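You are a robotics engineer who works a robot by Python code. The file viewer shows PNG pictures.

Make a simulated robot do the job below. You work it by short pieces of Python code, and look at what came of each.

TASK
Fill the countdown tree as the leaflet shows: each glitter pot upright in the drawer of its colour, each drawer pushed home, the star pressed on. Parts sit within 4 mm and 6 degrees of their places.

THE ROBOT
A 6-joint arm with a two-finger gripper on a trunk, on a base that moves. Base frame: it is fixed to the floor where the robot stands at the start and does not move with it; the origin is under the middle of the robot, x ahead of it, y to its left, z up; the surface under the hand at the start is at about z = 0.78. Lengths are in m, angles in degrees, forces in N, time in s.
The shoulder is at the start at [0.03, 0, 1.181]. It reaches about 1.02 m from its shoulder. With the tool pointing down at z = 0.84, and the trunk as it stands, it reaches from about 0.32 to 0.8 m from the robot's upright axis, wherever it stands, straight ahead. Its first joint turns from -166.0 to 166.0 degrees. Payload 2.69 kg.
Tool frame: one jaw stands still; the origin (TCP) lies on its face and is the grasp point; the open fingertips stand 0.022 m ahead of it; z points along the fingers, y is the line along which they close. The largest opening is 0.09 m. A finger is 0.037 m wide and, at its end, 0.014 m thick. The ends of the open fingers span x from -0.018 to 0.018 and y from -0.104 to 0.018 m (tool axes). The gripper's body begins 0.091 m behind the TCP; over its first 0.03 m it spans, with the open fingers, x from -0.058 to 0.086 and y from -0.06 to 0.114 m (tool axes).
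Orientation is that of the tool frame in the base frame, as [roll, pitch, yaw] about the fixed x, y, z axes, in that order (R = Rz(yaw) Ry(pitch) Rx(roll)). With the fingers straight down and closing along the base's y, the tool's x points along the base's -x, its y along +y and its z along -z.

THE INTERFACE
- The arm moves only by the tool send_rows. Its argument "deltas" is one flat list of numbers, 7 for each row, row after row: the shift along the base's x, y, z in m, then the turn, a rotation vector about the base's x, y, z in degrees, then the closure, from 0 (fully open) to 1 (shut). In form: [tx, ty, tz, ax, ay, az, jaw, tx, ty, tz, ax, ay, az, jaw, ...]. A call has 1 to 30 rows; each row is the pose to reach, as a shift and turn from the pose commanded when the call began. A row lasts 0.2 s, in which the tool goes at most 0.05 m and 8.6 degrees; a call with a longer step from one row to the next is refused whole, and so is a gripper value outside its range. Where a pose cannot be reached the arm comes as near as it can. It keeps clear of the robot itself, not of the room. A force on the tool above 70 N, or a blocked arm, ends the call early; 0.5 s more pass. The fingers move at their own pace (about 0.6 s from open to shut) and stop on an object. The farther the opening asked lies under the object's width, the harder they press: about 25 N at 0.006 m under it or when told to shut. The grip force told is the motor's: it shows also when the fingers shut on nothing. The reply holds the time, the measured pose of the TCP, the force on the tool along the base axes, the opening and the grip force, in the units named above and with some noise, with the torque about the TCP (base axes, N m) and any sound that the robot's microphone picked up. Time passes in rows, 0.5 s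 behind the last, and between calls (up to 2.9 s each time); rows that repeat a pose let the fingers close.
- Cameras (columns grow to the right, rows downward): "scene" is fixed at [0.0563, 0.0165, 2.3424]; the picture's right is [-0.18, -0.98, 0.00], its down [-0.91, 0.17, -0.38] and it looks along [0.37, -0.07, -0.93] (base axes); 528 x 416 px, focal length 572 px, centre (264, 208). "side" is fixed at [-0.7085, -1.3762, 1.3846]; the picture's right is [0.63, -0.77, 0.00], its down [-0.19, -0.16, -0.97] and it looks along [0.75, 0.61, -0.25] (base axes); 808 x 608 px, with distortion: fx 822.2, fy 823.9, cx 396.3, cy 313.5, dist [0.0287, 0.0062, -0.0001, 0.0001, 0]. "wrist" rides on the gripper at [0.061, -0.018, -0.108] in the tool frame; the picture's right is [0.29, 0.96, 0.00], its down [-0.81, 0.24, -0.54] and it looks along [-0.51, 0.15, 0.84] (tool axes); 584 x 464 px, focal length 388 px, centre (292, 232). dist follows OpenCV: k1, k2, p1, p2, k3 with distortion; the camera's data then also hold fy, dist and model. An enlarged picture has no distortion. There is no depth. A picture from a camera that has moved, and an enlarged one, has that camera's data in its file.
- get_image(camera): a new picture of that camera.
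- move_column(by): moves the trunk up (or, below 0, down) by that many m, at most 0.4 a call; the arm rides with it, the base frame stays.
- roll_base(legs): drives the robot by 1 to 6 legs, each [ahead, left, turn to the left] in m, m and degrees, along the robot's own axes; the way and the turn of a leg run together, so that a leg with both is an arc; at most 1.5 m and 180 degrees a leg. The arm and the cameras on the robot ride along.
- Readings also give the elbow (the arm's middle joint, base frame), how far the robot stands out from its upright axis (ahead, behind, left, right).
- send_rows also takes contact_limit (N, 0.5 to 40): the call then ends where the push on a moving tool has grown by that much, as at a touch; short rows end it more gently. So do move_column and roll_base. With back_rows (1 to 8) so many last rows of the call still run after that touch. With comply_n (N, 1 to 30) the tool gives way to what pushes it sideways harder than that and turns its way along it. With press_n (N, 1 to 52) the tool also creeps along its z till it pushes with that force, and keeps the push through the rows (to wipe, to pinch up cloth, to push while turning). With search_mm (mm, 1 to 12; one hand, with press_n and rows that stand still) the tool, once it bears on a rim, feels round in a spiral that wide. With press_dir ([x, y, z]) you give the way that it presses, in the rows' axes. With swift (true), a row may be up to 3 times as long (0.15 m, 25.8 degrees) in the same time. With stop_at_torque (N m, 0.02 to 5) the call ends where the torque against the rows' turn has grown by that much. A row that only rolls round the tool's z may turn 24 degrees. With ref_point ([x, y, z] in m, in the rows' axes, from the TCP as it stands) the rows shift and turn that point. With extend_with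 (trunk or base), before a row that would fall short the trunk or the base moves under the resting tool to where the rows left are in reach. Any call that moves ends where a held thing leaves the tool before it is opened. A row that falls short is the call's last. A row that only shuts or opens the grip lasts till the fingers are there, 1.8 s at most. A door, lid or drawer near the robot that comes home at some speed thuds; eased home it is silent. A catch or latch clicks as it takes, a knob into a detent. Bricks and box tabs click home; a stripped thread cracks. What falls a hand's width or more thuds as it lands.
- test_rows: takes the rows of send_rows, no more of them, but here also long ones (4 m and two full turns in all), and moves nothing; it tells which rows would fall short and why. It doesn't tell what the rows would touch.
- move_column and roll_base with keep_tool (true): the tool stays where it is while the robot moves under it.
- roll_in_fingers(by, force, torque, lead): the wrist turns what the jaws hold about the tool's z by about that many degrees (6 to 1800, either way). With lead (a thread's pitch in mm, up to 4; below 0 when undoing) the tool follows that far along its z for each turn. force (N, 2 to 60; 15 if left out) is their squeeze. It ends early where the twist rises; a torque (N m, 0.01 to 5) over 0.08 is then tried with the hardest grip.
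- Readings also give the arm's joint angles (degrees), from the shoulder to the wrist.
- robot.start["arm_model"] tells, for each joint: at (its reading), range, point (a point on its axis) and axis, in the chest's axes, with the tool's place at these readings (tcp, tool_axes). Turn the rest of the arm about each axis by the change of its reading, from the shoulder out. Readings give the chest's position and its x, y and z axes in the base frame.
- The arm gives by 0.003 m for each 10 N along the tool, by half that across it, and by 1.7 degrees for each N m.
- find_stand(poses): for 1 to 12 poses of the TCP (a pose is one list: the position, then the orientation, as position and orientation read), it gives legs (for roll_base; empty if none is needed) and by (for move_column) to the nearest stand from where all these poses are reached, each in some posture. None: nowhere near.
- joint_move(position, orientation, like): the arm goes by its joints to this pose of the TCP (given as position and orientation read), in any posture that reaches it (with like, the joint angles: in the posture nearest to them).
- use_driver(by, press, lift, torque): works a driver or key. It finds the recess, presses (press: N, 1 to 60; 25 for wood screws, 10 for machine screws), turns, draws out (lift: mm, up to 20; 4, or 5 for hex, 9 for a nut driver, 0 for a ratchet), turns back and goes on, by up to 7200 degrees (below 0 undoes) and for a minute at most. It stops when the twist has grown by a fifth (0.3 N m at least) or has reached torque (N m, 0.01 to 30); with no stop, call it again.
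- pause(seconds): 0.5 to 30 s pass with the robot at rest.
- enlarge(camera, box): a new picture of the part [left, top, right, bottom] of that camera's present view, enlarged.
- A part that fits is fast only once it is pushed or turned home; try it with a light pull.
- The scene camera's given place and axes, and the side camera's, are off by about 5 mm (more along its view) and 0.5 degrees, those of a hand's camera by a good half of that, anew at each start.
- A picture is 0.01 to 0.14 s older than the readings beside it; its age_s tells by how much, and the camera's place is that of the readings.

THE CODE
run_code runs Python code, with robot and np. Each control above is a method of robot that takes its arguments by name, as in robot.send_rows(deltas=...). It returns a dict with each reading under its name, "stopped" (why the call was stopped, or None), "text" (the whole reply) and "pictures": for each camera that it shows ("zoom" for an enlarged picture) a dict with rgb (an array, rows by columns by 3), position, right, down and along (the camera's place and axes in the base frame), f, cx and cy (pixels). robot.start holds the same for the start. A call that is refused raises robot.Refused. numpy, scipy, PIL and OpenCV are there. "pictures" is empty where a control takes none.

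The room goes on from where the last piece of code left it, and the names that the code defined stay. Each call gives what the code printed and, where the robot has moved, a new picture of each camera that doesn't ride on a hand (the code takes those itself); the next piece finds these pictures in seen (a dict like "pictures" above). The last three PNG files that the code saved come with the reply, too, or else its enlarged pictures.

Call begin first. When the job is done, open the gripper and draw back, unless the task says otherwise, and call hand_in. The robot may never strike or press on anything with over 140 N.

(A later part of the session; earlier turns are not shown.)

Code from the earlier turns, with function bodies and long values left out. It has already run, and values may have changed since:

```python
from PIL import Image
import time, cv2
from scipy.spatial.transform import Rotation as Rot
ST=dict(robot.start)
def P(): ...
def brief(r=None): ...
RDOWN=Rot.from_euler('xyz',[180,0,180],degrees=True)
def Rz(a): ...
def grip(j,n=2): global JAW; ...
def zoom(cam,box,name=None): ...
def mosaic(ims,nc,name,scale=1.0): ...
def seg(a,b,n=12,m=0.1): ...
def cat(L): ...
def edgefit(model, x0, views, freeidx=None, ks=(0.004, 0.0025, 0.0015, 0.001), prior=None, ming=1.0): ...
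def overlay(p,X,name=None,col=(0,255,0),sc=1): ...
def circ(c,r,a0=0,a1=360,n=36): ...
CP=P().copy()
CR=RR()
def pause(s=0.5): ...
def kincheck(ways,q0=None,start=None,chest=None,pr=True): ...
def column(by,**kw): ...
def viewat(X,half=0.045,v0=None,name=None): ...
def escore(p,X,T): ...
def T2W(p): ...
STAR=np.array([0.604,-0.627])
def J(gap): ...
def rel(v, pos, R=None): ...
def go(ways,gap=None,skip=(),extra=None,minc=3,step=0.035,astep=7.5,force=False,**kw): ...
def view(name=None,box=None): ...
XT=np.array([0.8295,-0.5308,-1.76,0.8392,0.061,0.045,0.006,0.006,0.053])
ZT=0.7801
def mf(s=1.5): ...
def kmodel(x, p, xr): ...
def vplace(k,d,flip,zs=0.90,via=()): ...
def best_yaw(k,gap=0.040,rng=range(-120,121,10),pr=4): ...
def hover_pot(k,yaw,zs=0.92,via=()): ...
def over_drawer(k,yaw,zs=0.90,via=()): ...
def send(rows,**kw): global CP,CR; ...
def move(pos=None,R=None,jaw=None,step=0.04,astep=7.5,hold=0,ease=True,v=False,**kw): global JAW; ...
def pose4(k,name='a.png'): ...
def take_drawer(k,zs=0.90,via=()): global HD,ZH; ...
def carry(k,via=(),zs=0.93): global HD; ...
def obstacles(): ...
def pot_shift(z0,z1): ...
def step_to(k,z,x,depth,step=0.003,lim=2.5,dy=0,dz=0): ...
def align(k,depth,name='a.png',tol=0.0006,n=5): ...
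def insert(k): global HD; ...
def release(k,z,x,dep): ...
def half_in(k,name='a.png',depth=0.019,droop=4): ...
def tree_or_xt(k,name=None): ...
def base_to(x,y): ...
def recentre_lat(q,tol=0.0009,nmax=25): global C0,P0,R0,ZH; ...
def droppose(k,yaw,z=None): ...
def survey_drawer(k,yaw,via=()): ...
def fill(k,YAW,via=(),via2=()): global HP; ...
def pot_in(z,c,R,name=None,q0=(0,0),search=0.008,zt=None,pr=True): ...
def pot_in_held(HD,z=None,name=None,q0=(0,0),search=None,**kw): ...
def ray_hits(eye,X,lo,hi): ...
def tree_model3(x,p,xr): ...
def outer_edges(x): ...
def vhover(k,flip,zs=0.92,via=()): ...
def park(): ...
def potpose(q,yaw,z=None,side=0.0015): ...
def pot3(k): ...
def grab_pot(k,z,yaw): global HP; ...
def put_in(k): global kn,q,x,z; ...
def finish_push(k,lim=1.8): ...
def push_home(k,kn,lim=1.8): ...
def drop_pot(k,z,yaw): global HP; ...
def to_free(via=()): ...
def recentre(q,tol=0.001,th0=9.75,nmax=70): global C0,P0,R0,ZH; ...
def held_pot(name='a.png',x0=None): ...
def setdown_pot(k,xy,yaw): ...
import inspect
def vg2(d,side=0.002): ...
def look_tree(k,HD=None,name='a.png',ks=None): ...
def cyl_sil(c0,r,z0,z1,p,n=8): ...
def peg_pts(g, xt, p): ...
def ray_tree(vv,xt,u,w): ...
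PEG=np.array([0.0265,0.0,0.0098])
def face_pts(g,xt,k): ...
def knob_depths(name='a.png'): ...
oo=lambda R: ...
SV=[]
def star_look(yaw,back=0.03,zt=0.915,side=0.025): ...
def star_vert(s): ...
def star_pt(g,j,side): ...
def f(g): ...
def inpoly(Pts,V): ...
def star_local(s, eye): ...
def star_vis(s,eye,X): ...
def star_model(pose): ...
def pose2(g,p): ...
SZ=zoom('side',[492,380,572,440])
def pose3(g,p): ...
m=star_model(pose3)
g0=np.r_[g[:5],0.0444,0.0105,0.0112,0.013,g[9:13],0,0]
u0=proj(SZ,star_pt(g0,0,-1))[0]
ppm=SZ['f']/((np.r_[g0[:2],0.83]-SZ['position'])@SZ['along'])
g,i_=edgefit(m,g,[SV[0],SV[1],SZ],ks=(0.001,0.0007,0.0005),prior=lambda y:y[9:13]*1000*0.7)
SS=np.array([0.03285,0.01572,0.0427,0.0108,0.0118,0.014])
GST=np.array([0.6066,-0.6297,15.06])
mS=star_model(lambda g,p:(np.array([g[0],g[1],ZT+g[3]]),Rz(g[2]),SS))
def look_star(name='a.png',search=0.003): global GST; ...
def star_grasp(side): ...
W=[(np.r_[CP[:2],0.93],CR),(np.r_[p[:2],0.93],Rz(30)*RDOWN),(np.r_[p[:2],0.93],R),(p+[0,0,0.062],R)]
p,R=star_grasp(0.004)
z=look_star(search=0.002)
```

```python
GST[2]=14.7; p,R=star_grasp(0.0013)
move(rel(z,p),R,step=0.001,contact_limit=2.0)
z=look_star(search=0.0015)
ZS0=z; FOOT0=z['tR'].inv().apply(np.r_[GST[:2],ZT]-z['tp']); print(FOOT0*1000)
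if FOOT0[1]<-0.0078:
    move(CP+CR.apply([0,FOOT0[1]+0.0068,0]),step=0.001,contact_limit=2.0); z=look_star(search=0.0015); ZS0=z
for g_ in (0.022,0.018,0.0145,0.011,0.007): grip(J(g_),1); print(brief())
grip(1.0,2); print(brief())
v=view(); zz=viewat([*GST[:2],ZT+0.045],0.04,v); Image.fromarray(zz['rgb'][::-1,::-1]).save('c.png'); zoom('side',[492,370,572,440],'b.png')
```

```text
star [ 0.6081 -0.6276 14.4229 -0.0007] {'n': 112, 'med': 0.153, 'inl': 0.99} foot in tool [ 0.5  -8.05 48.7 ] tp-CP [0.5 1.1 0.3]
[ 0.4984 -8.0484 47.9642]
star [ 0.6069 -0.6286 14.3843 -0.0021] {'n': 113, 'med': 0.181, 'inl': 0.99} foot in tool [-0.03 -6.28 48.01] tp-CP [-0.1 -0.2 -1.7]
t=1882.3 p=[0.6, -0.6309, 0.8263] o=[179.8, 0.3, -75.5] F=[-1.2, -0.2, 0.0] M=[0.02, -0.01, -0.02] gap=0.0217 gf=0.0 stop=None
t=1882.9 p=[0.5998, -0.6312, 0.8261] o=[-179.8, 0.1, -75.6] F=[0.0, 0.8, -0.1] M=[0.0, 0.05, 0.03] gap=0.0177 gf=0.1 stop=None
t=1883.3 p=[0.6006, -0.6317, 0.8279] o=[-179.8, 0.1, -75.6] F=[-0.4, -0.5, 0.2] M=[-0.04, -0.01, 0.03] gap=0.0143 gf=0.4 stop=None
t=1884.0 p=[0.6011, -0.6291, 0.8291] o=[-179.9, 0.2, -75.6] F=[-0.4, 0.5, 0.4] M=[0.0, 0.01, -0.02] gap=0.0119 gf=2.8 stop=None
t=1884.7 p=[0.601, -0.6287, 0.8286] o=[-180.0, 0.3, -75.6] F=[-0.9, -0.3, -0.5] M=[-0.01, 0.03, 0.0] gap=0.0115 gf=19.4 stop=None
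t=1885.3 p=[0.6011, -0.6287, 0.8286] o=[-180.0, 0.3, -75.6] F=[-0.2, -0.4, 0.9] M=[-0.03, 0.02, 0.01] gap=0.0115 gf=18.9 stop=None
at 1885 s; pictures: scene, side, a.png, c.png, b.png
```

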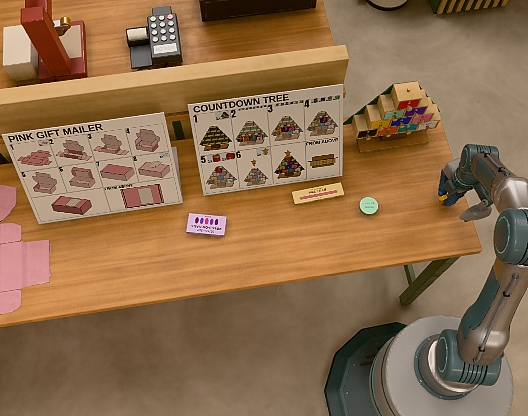

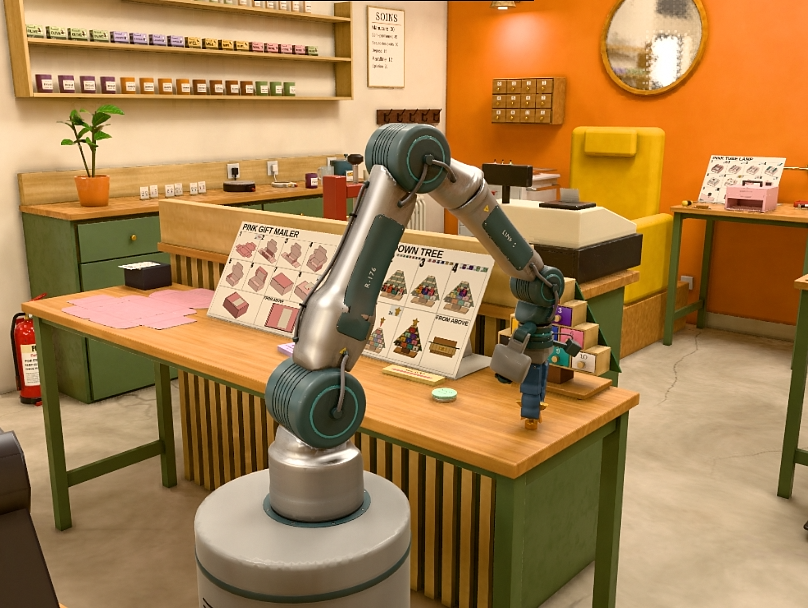

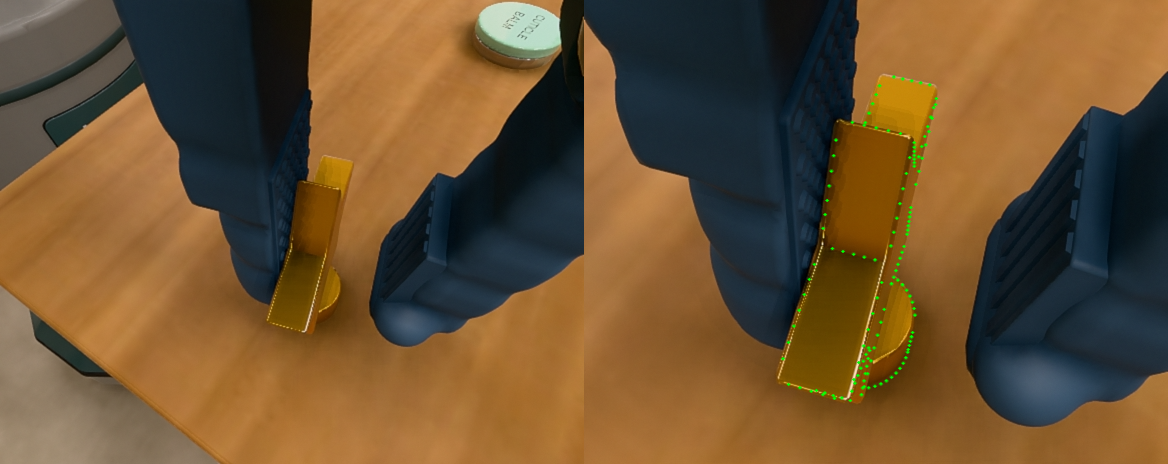

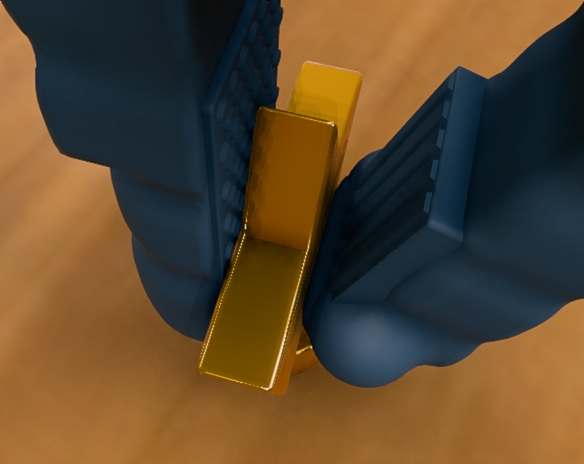

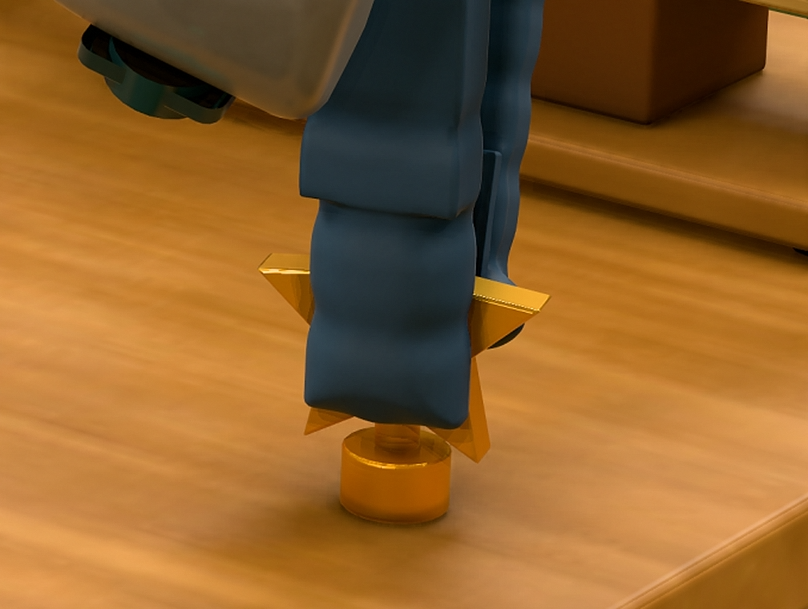

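```python
STAR0=STAR; STAR=None
move(CP+[0,0,0.03],step=0.005); pause(); mf()
RS0=(Rz(90)*RDOWN).inv()   # star axes in the tool frame
HS=(np.array([0,-0.0058,0.0485]),RS0)
def held_star(HS,name='a.png',z=None):
    v=view(); zz=z or viewat(v['tp']+v['tR'].apply([0,-0.006,0.002]),0.034,v)
    def pose(xx,p): 
        Rr=HS[1]*Rot.from_rotvec(xx[3:6],degrees=True); cen=HS[0]+HS[1].apply([0,0,SS[2]])+xx[:3]
        return p['tp']+p['tR'].apply(cen-Rr.apply([0,0,SS[2]])),p['tR']*Rr,SS
    m0=star_model(pose); zz['nomask']=True
    def m(xx,p,xr):
        X,T=m0(xx,p,xr); Xr,_=m0(xr,p,xr); L=p['tR'].inv().apply(Xr-p['tp']); keep=(L[:,2]<0.004)&~((L[:,0]<0.019)&(L[:,2]>-0.012)&(L[:,0]<0.005))
        return X[keep],T[keep]
    x0=np.zeros(6); X,T=m(x0,zz,x0)
    C=[(escore(zz,X+zz['tR'].apply([dx,dy,0]),T),dx,dy) for dx in np.arange(-0.003,0.0031,0.0004) for dy in np.arange(-0.001,0.0011,0.0004)]
    x0[:2]=max(C)[1:]
    xx,i_=edgefit(m,x0,[zz],ks=(0.0008,0.0005,0.0004),prior=lambda y:np.r_[y[2]*1000*0.3,y[3:6]*0.2])
    o,Rr,_=pose(xx,zz); H=(zz['tR'].inv().apply(o-zz['tp']),zz['tR'].inv()*Rr)
    print('held star: foot in tool',(H[0]*1000).round(2),'centre',((H[0]+H[1].apply([0,0,SS[2]]))*1000).round(2),'deg',(RS0.inv()*H[1]).as_rotvec(degrees=True).round(2),i_)
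    if name: Image.fromarray(overlay(zz,m(xx,zz,xx)[0],sc=1.6)[::-1,::-1]).save(name)
    return H
HS1=held_star(HS)
H_pre=held_star((np.array([0,-0.0063,0.047]),RS0),'b.png',z=ZS0)
```

```text
mean force [0.08, -0.05, -0.19]
held star: foot in tool [-0.38 -4.65 48.37] centre [-0.77 -5.39  5.68] deg [-0.53  0.99 -0.3 ] {'n': 55, 'med': 0.078, 'inl': 1.0}
held star: foot in tool [ 0.01 -5.51 47.87] centre [-0.25 -5.93  5.17] deg [-0.35  0.56 -0.26] {'n': 52, 'med': 0.097, 'inl': 1.0}
at 1890 s; pictures: scene, side, a.png, b.png
```

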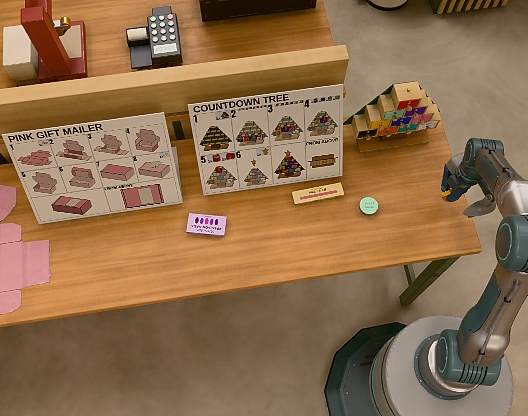

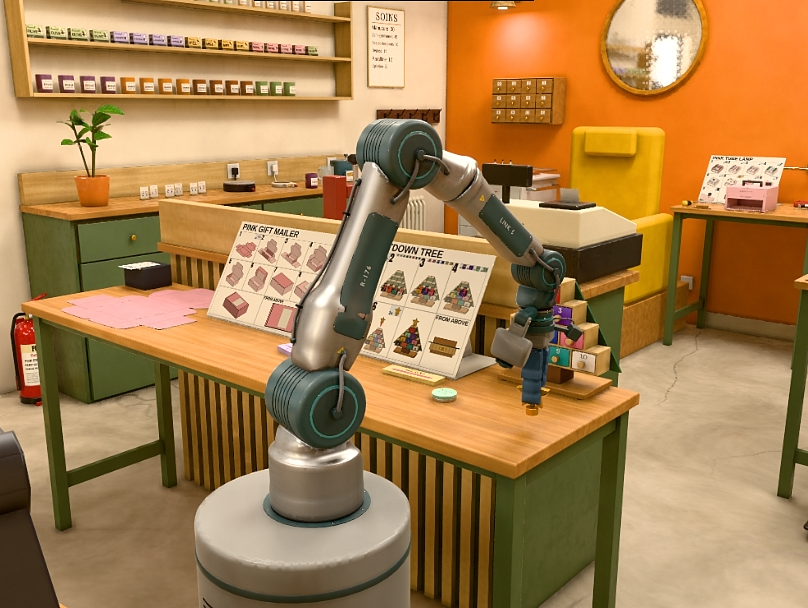

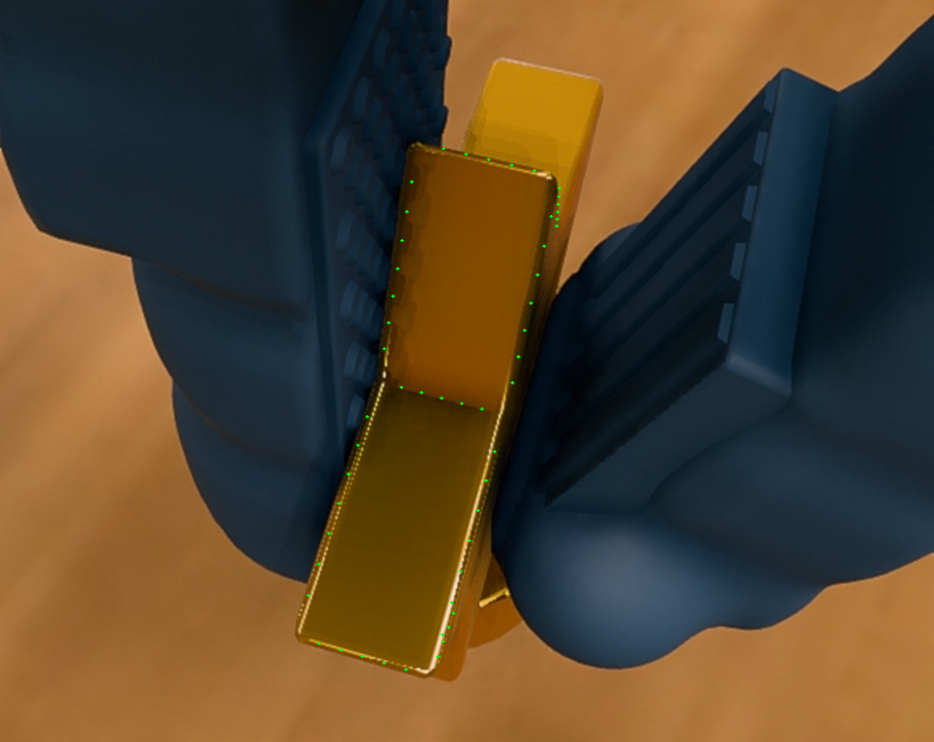

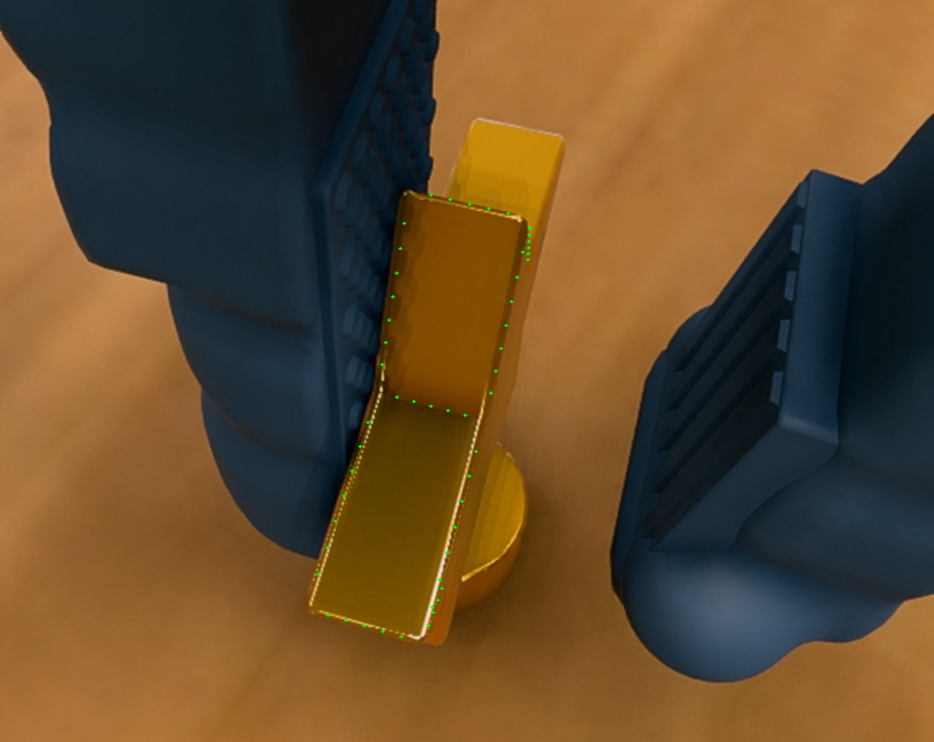

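```python
FOOT=np.array([-0.00055,-0.0055,0.0483])
SPTS=np.vstack([RS0.apply(star_local(SS,np.array([0.1,0,0.1]))[0]),RS0.apply(circ([0,0,0],0.012)[0])])+FOOT
RSTAR=Rz(XT[2]+90)*RDOWN
print(go([(np.array([0.60,-0.60,0.95]),RSTAR)],extra=SPTS,step=0.02))
column(0.17)
print(CP,ST['chest position'])
def starpose(h,x=None):
    x=XT if x is None else x
    return Rz(x[2]).apply([PEG[0],PEG[1],0])+[x[0],x[1],x[3]+4*x[5]+h]-RSTAR.apply(FOOT),RSTAR
p,R=starpose(0.025)
W=[(np.array([0.75,-0.55,1.115]),R),(p+[0,0,0.015],R),(p,R)]
kincheck(W+[starpose(0)]); print(go(W,extra=SPTS,step=0.02))
pause(); v=view(); Image.fromarray(cv2.resize(v['rgb'],None,fx=1.5,fy=1.5)[::-1,::-1]).save('a.png'); zoom('side',[520,235,600,295],'b.png')
```

```text
(42.5, 'held', 'table')
[-0.175, 0.365] t=1894.0 p=[0.5992, -0.6004, 1.1191] o=[179.9, 0.3, -91.4] F=[-0.3, 0.1, -0.7] M=[-0.01, 0.03, 0.02] gap=0.0115 gf=19.7 stop=None [13.4, 9.7, 0.0, 107.8, 0.3, 62.4, -101.6]
[ 0.6006 -0.6005  1.1183] [0.1226, -0.4997, 1.1042]
   kin [ 0.75  -0.55   1.115] [  5.  30.   0.  79.  -0.  71. -93.] min j6 63 margin 42 err 0.0000 
   kin [ 0.851 -0.532  1.107] [  3.  47.   0.  49.  -0.  83. -91.] min j6 72 margin 32 err 0.0000 
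   kin [ 0.851 -0.532  1.092] [  3.  48.   0.  51.  -0.  81. -91.] min j6 81 margin 33 err 0.0000 
   kin [ 0.851 -0.532  1.067] [  3.  48.   0.  54.  -0.  78. -91.] min j6 78 margin 36 err 0.0000 
(25.0, 'held', 'tree3')
at 1900 s; pictures: scene, side, a.png, b.png
```

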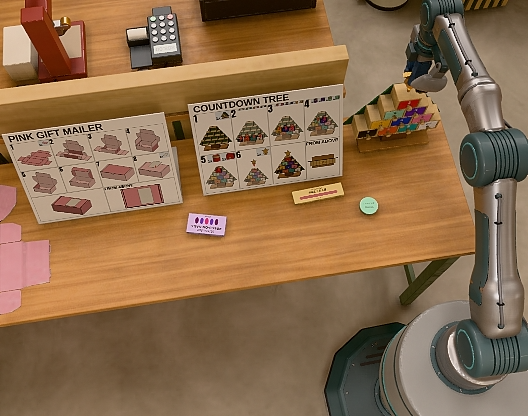

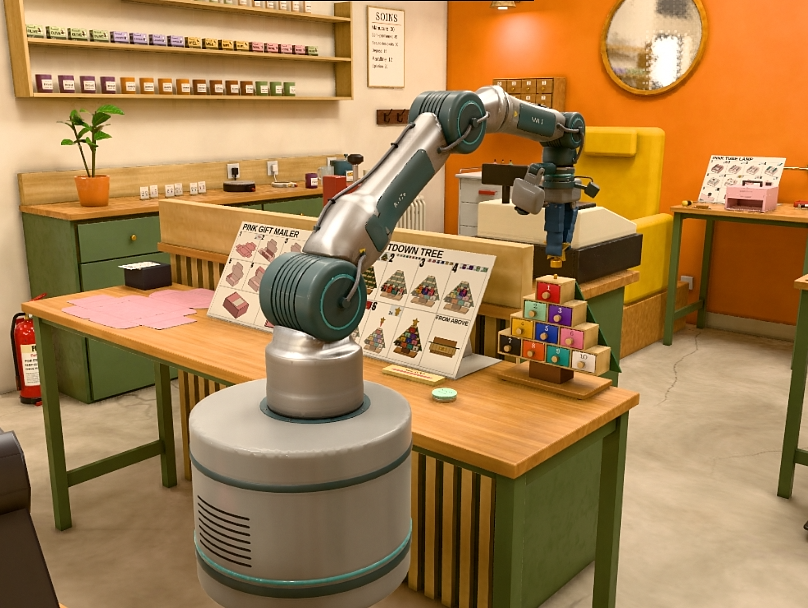

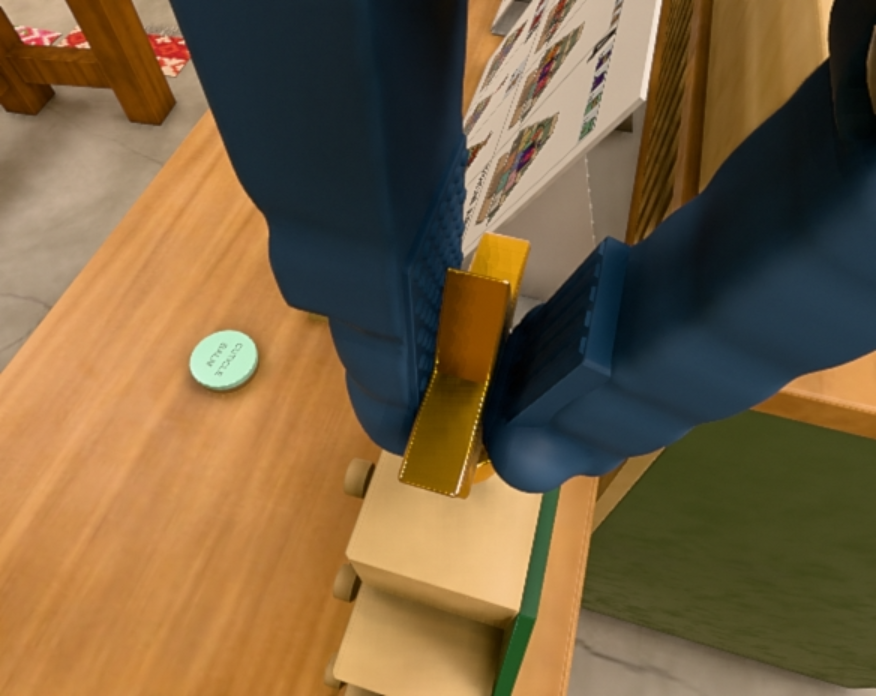

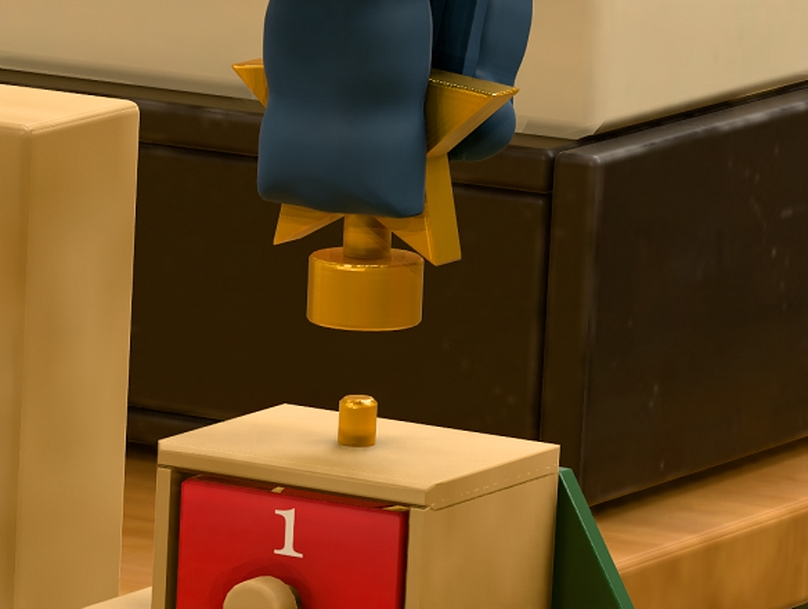

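```python
def top_model(xx,p,xr):
    zt=xx[3]+4*xx[5]; h=0.0335; D_=xx[8]
    L=[seg([0,-h,zt-0.0003],[0,0.004,zt-0.0003],12,0.08),seg([D_,-h,zt],[D_,-0.002,zt],12,0.08),seg([0,-h,zt-0.0003],[D_,-h,zt-0.0003],16,0.08),
       seg([0,-h-0.0305,zt-0.0453],[0,-h,zt-0.0453],8,0.12),seg([0,-h-0.0305,zt-0.0453],[0.04,-h-0.0305,zt-0.0453],10,0.1)]
    X,T=cat(L); return Rz(xx[2]).apply(X)+[xx[0],xx[1],0],Rz(xx[2]).apply(T)
SOFF=None
def measure(name='a.png'):
    global SOFF
    pause(); v=view(); zz=viewat(T2W([0.0265,-0.022,1.012]),0.045,v); zz['nomask']=True
    X,T=top_model(XT,zz,XT); C=[(escore(zz,X+[dx,dy,0],T),dx,dy) for dx in np.arange(-0.004,0.0041,0.0005) for dy in np.arange(-0.004,0.0041,0.0005)]
    x0=XT.copy(); x0[:2]+=max(C)[1:]
    xx,i_=edgefit(top_model,x0,[zz],freeidx=[0,1,2,3],ks=(0.001,0.0007),prior=lambda y:np.r_[(y-XT)[3]*1000*1.0,(y-XT)[2]*0.5])
    foot=zz['tp']+zz['tR'].apply(FOOT); peg=Rz(xx[2]).apply([PEG[0],0,0])+[xx[0],xx[1],xx[3]+4*xx[5]]
    ew=Rz(xx[2]).inv().apply(foot-peg); a=(Rz(xx[2]).inv()*zz['tR']*RS0).as_rotvec(degrees=True)
    print('wrist: foot-peg mm',(ew*1000).round(2),'deg',a.round(2),'tree-XT',((xx-XT)[[0,1,3]]*1000).round(1),i_)
    S=zoom('side',[526,250,586,295]); S['nomask']=True
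    rh=np.r_[S['right'][:2],0]; rh/=np.linalg.norm(rh); pg=T2W([PEG[0],0,1.0191])
    def pm(g,p,gr):
        c0=pg+g[0]*rh+[0,0,g[1]]; L,az=cyl_sil(c0,g[2],c0[2]+0.0005,c0[2]+0.008,p,10)
        return cat(L+[circ(c0,g[2],az-60,az+60,6)])
    if SOFF is None:
        C=[(escore(S,*pm([du,dz,0.004],S,None)),du,dz) for du in np.arange(-0.012,0.012,0.0004) for dz in np.arange(-0.012,0.012,0.0005)]
        SOFF,i1=edgefit(pm,[*max(C)[1:],0.004],[S],ks=(0.0006,0.0004)); print('side peg',SOFF*1000,i1)
    def sm(g,p,gr):
        c0=pg+g[0]*rh+[0,0,g[1]]; L,az=cyl_sil(c0,g[2],c0[2]+0.001,c0[2]+0.012,p,12)
        return cat(L+[circ(c0,g[2],az-75,az+75,16)])
    C=[(escore(S,*sm([SOFF[0]+du,SOFF[1]+ew[2]+dz,0.012],S,None)),du,dz) for du in np.arange(-0.004,0.004,0.0004) for dz in np.arange(-0.004,0.004,0.0004)]
    _,du,dz=max(C); g,i2=edgefit(sm,[SOFF[0]+du,SOFF[1]+ew[2]+dz,0.012],[S],ks=(0.0006,0.0004))
    es=g[:2]-SOFF[:2]; rt=Rz(XT[2]).inv().apply(rh); print('side: lateral %.2f height %.2f r %.2f'%(*(es*1000),g[2]*1000),i2,'| wrist predicts lateral %.2f'%(ew@rt*1000))
    ey=(es[0]-ew[0]*rt[0])/rt[1]
    A=overlay(zz,top_model(xx,zz,xx)[0])[::-1,::-1]; B=cv2.resize(overlay(S,np.vstack([pm(SOFF,S,0)[0],sm(g,S,0)[0]])),(616,464),interpolation=cv2.INTER_AREA)
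    if name: Image.fromarray(np.hstack([A,B])).save(name)
    e=np.array([ew[0],ey,es[1]]); print('  combined',(e*1000).round(2)); return e,ew,a
e,ew,a=measure()
```

```text
wrist: foot-peg mm [ 0.43 -0.23 25.47] deg [-0.06  0.13 -0.2 ] tree-XT [-2.5  1.7  1.8] {'n': 54, 'med': 0.024, 'inl': 0.98}
side peg [5.1236 0.2915 3.9669] {'n': 26, 'med': 0.027, 'inl': 1.0}
side: lateral 0.71 height 27.01 r 11.62 {'n': 34, 'med': 0.036, 'inl': 1.0} | wrist predicts lateral 0.45
  combined [ 0.43 -0.57 27.01]
at 1901 s; pictures: scene, side, a.png
```

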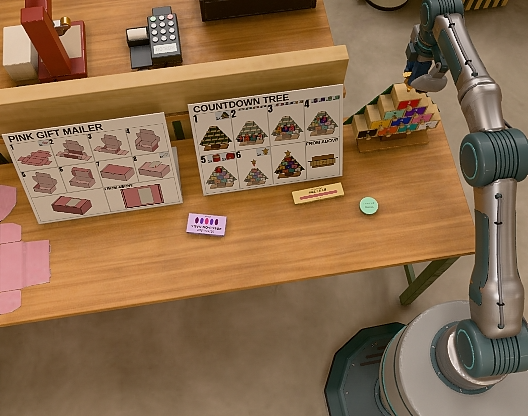

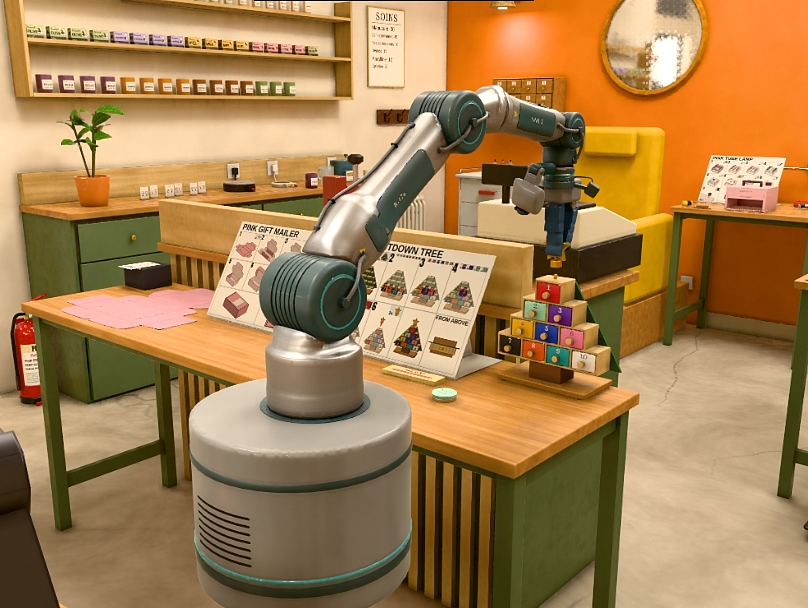

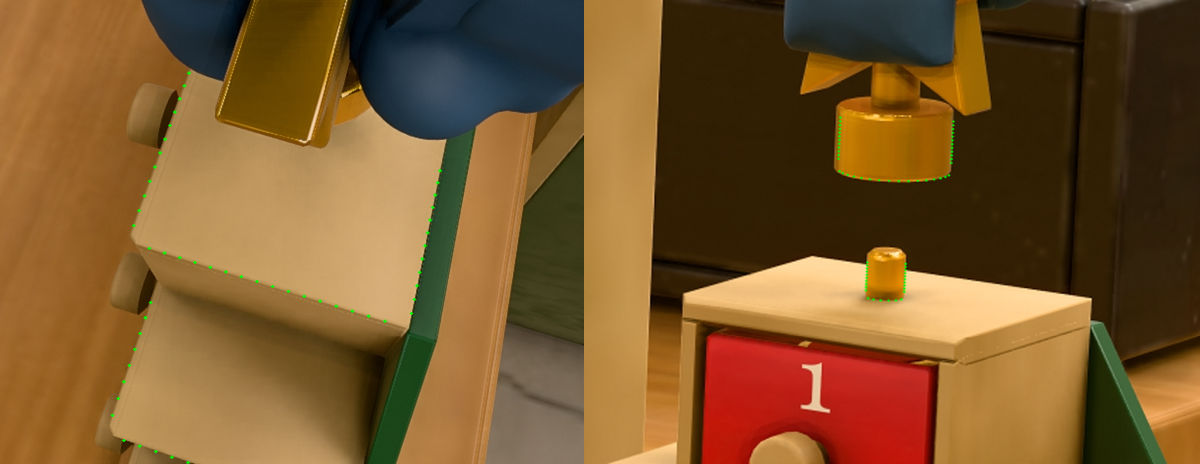

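```python
src=inspect.getsource(measure).replace("_,du,dz=max(C); g,i2=edgefit(sm,[SOFF[0]+du,SOFF[1]+ew[2]+dz,0.012],[S],ks=(0.0006,0.0004))","_,du,dz=max(C); g,i2=edgefit(sm,[SOFF[0]+du,SOFF[1]+ew[2]+dz,0.012],[S],freeidx=[0,1],ks=(0.0004,0.00025))")
exec(src)
Rt=Rz(XT[2])
move(CP+Rt.apply([-0.0004,0.0002,-0.0140]),step=0.002,contact_limit=2.0)
for it in range(4):
    e,ew,a=measure()
    if np.hypot(e[0],e[1])<0.0005: break
    move(CP+Rt.apply([-e[0],-(e[1]+ew[1])/2,0.0125-e[2]]),step=0.001,contact_limit=2.0)
```

```text
wrist: foot-peg mm [ 0.84 -0.87 11.25] deg [-0.22  0.22 -0.19] tree-XT [-1.7  1.6  0.6] {'n': 53, 'med': 0.045, 'inl': 1.0}
side: lateral 1.00 height 12.47 r 12.00 {'n': 40, 'med': 0.046, 'inl': 1.0} | wrist predicts lateral 1.21
  combined [ 0.84 -0.59 12.47]
wrist: foot-peg mm [-0.15  0.45 11.29] deg [-0.1  0.2 -0.2] tree-XT [-1.5  0.9  1.6] {'n': 52, 'med': 0.041, 'inl': 0.98}
side: lateral -0.70 height 12.65 r 12.00 {'n': 40, 'med': 0.05, 'inl': 1.0} | wrist predicts lateral -0.44
  combined [-0.15  0.8  12.65]
wrist: foot-peg mm [-0.16  0.44 11.3 ] deg [-0.1   0.2  -0.18] tree-XT [-1.5  0.9  1.6] {'n': 52, 'med': 0.047, 'inl': 0.98}
side: lateral -0.69 height 12.65 r 12.00 {'n': 40, 'med': 0.044, 'inl': 1.0} | wrist predicts lateral -0.44
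  combined [-0.16  0.78 12.65]
wrist: foot-peg mm [-0.5  -0.53 10.71] deg [-0.14  0.16 -0.21] tree-XT [-0.8 -0.1  1.2] {'n': 51, 'med': 0.042, 'inl': 0.98}
side: lateral 0.78 height 11.84 r 12.00 {'n': 30, 'med': 0.105, 'inl': 1.0} | wrist predicts lateral 0.07
  combined [-0.5  -1.47 11.84]
at 1908 s; pictures: scene, side, a.png
```

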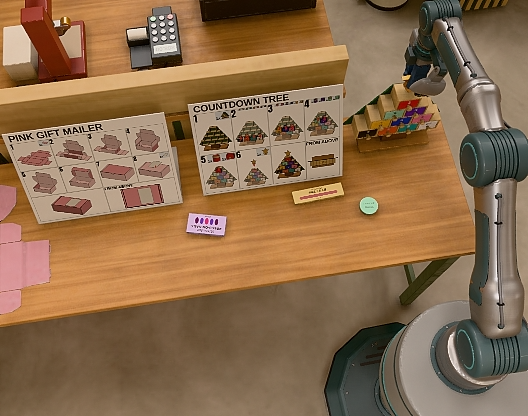

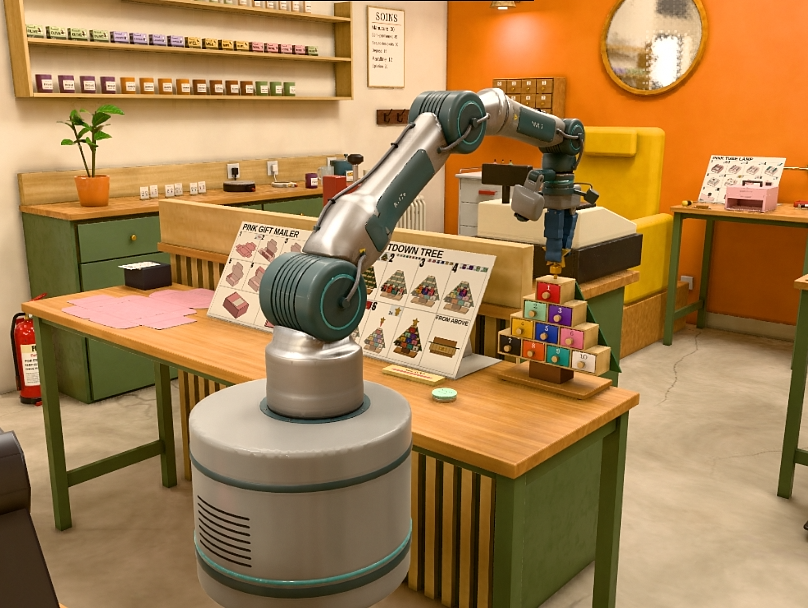

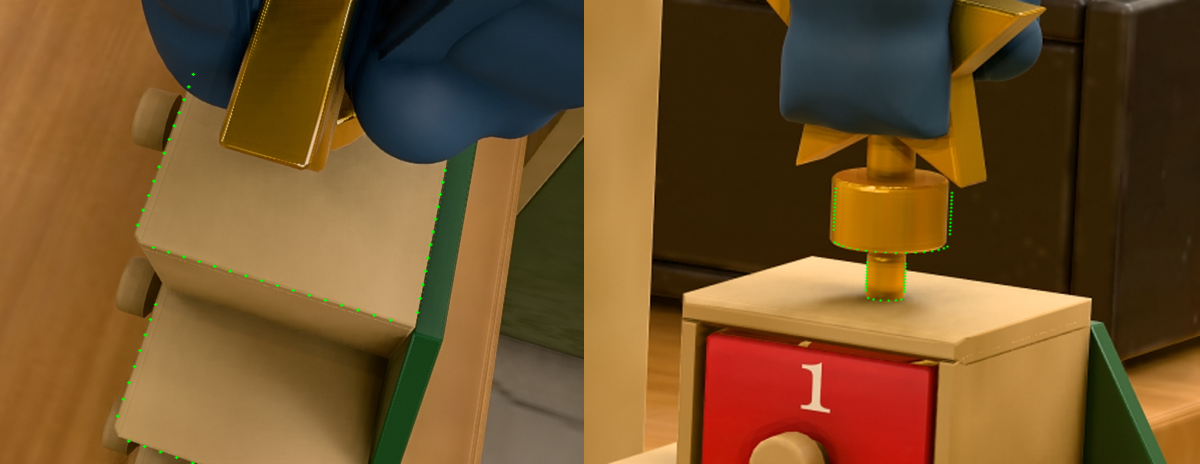

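```python
e,ew,a=measure('b.png')
r=move(CP+Rt.apply([-ew[0],-ew[1]-0.0001,0]),step=0.001,contact_limit=2.0)
e,ew,a=measure('b.png')
r=move(CP+[0,0,-0.009],step=0.0005,ease=False,contact_limit=2.0,v=True); print(r['text'][-400:])
e,ew,a=measure(); mf()
```

```text
wrist: foot-peg mm [-0.38 -0.32 12.19] deg [-0.14  0.22 -0.19] tree-XT [-2.5  0.4  1.7] {'n': 53, 'med': 0.049, 'inl': 0.98}
side: lateral 0.67 height 13.65 r 12.00 {'n': 24, 'med': 0.073, 'inl': 1.0} | wrist predicts lateral -0.01
  combined [-0.38 -1.22 13.65]
wrist: foot-peg mm [-0.46 -0.18 11.38] deg [-0.14  0.11 -0.24] tree-XT [-1.1  0.5  0. ] {'n': 53, 'med': 0.032, 'inl': 1.0}
side: lateral 0.51 height 12.57 r 12.00 {'n': 31, 'med': 0.11, 'inl': 1.0} | wrist predicts lateral -0.16
  combined [-0.46 -1.08 12.57]
t=1913.7 p=[0.8498, -0.5317, 1.0712] o=[179.9, -0.2, -92.0] F=[0.5, 0.3, -0.4] M=[-0.02, 0.03, 0.02] gap=0.0115 gf=19.8 stop=None
9.8
joint angles: [3.1, 46.3, 0.0, 56.1, -0.2, 77.4, -90.6]
elbow: [0.4718, -0.513, 1.353]
joints allow a turn about the tool's z of: [260.0, -80.0]
trunk travel left (down, up): [-0.175, 0.365]
robot x, y, heading: [0.1222, -0.5011, 0.8]
stands out: [0.789, 0.27, 0.27, 0.27]
chest position: [0.1244, -0.5003, 1.102]
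chest axes: [[1.0, 0.0083, -0.004], [-0.0083, 1.0, 0.0002], [0.004, -0.0002, 1.0]]
wrist: foot-peg mm [-0.32 -0.24  2.96] deg [-0.13  0.1  -0.22] tree-XT [-0.8  1.3  0.3] {'n': 52, 'med': 0.055, 'inl': 1.0}
side: lateral 0.60 height 4.54 r 12.00 {'n': 23, 'med': 0.09, 'inl': 1.0} | wrist predicts lateral -0.03
  combined [-0.32 -1.07  4.54]
  mean force [-0.01, 0.01, -0.21]
at 1916 s; pictures: scene, side, b.png, a.png
```

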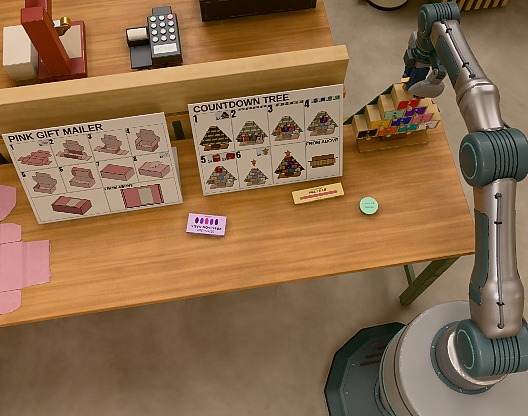

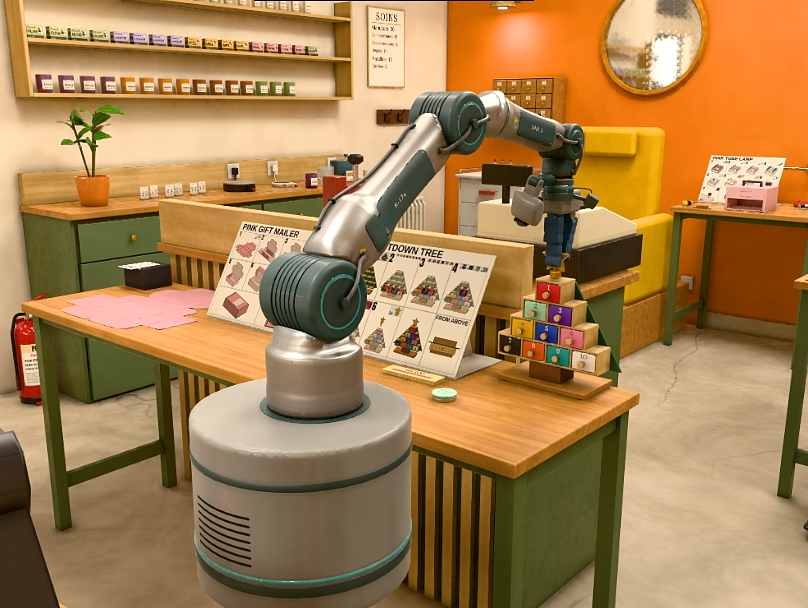

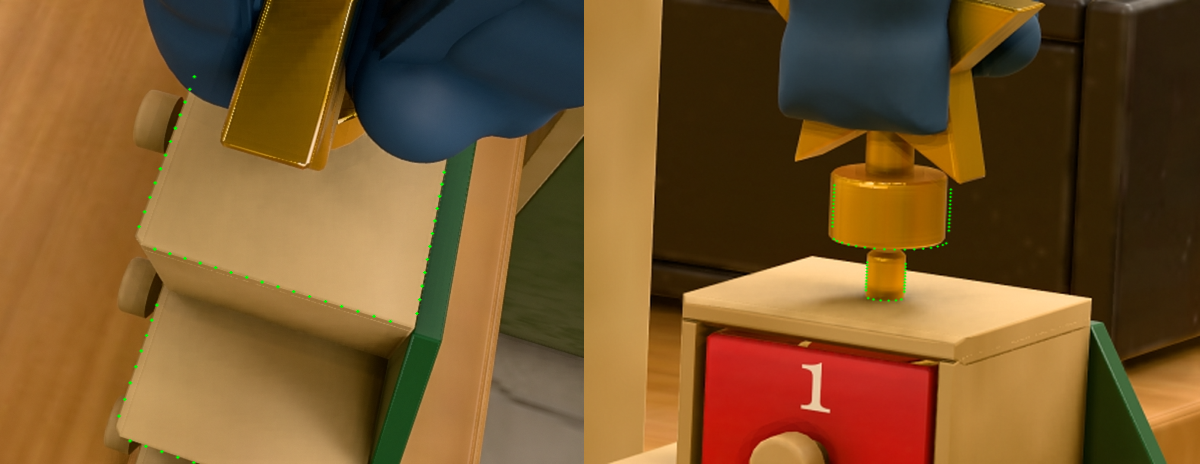

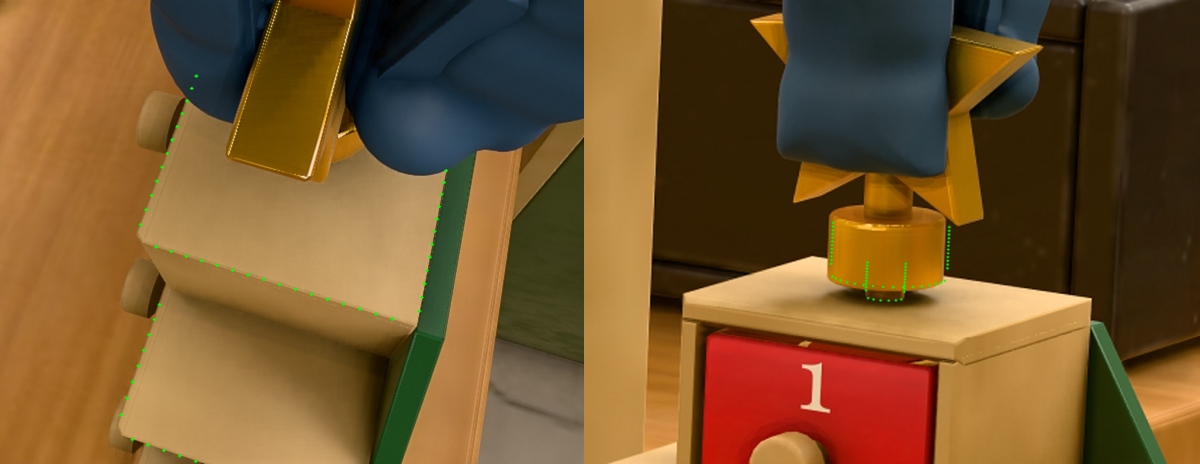

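```python
r=move(CP+[0,0,-0.007],step=0.0004,ease=False,contact_limit=3.5,v=True); print(r['text'][:500])
e,ew,a=measure(); mf()
```

```text
! heard: snap
STOP: stopped in row 9: the force on the tool changed by as much a
t=1918.0 p=[0.8483, -0.531, 1.0678] o=[179.7, 0.2, -91.9] F=[-2.5, -0.4, 0.5] M=[0.05, -0.04, -0.05] gap=0.0115 gf=18.9 stop=stopped in row 9: the force on the tool changed by as much as was asked; the commanded pose now lies on the row's line, as far along as the tool got
clock: 1918.0
position: [0.8483, -0.531, 1.0678]
orientation: [179.7, 0.2, -91.9]
force: [-2.5, -0.4, 0.5]
moment: [0.05, -0.04, -0.05]
finger_gap: 0.0115
grasp_force: 18.9
joint angles: [3.2, 46.5, 0.0, 56.3, 0.2, 77.1, -90.8]
elbow: [0.4728, -0.5134, 1.3538]
joints allow a turn about the tool's z of: [260.0, -80.0]
trunk travel left (down, up): [-0.172, 0.368]
robot x, y, heading: [0.1222, -0.5011, 0.8]
stands out: [0.789, 0.27, 0.27, 0.27]
chest position: [0.1239, -0.5003, 1.102]
chest axes: 
wrist: foot-peg mm [-0.36 -0.4  -0.6 ] deg [ 0.18  0.2  -0.19] tree-XT [-1.   0.8  0.8] {'n': 51, 'med': 0.054, 'inl': 0.94}
side: lateral 0.82 height 1.63 r 12.00 {'n': 25, 'med': 0.106, 'inl': 1.0} | wrist predicts lateral 0.06
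  combined [-0.36 -1.4   1.63]
  mean force [-3.31, -0.1, 0.58]
at 1920 s; pictures: scene, side, a.png
```

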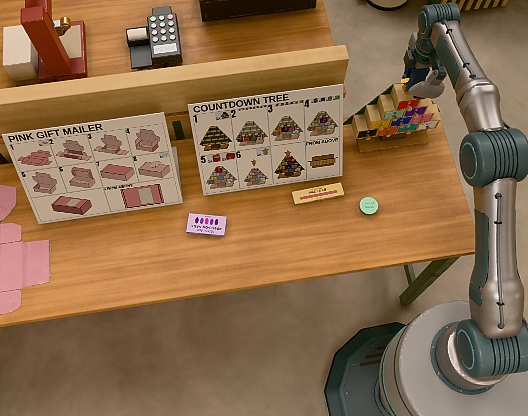

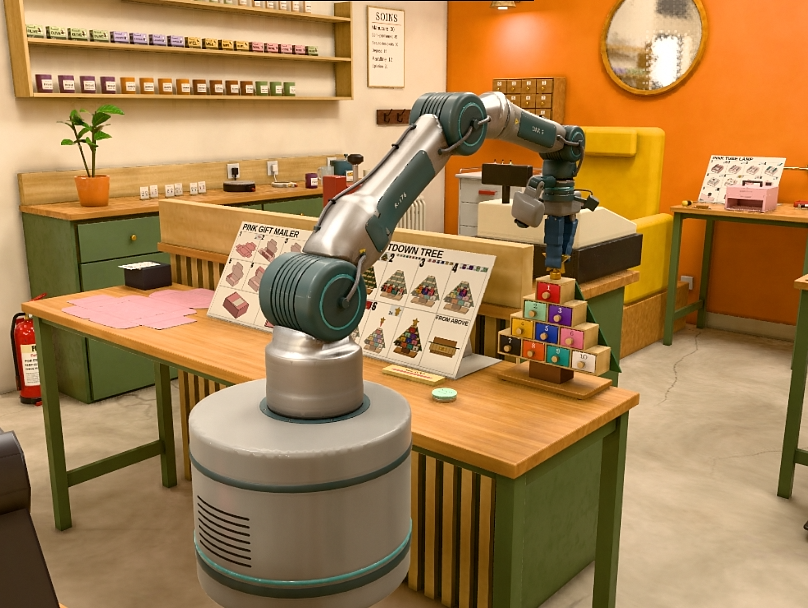

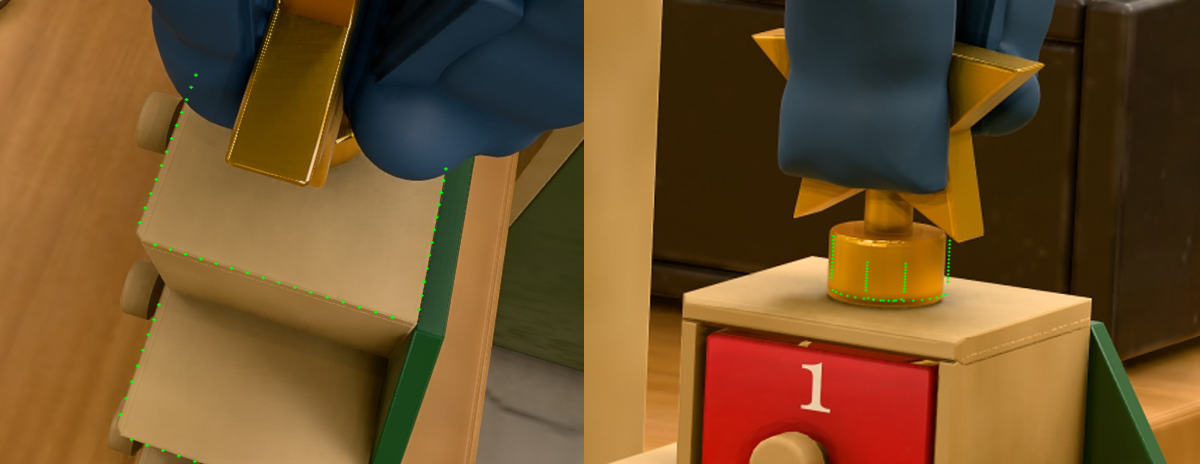

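```python
r=move(CP+[-0.0004,0,-0.003],step=0.0004,ease=False,contact_limit=7,v=True); mf(); zp=P()[2]
S1=zoom('side',[526,250,586,295])
r=move(CP+[0,0,0.0018],step=0.0004,ease=False,v=True); F=mf()
for it in range(4):
    if F[2]<-1.8: break
    r=move(CP+[0,0,0.0005],step=0.0003,ease=False,contact_limit=3,v=True); F=mf()
S2=zoom('side',[526,250,586,295])
mosaic([S1['rgb'],S2['rgb']],2,'a.png',0.8)
```

```text
t=1921.9 p=[0.8482, -0.531, 1.0678] o=[180.0, 0.0, -91.9] F=[-3.2, 0.0, 6.8] M=[0.2, -0.04, 0.03] gap=0.0115 gf=20.0 stop=None
  mean force [-3.0, -0.02, 6.56]
t=1924.5 p=[0.8483, -0.531, 1.0678] o=[180.0, 0.0, -91.9] F=[-3.3, -0.1, 2.9] M=[0.23, -0.1, 0.05] gap=0.0115 gf=19.5 stop=None
  mean force [-3.27, -0.06, 2.78]
t=1926.6 p=[0.8484, -0.531, 1.0678] o=[179.9, 0.0, -91.9] F=[-2.2, 0.6, 1.5] M=[0.17, -0.12, 0.02] gap=0.0115 gf=19.2 stop=None
  mean force [-3.02, 0.02, 1.12]
t=1928.7 p=[0.8483, -0.531, 1.0678] o=[179.9, -0.1, -91.9] F=[-2.8, -0.6, -0.2] M=[0.17, -0.1, 0.01] gap=0.0115 gf=19.7 stop=None
  mean force [-3.02, -0.08, -1.03]
t=1930.8 p=[0.8483, -0.531, 1.0678] o=[179.9, -0.1, -91.9] F=[-2.6, -1.5, -0.5] M=[0.14, -0.11, -0.01] gap=0.0115 gf=19.7 stop=None
  mean force [-2.72, -0.35, -1.31]
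t=1933.0 p=[0.8484, -0.531, 1.0678] o=[179.9, -0.1, -91.9] F=[-3.0, 0.4, -3.2] M=[0.12, -0.07, 0.02] gap=0.0115 gf=19.5 stop=None
  mean force [-2.17, -0.12, -4.57]
at 1935 s; pictures: scene, side, a.png
```

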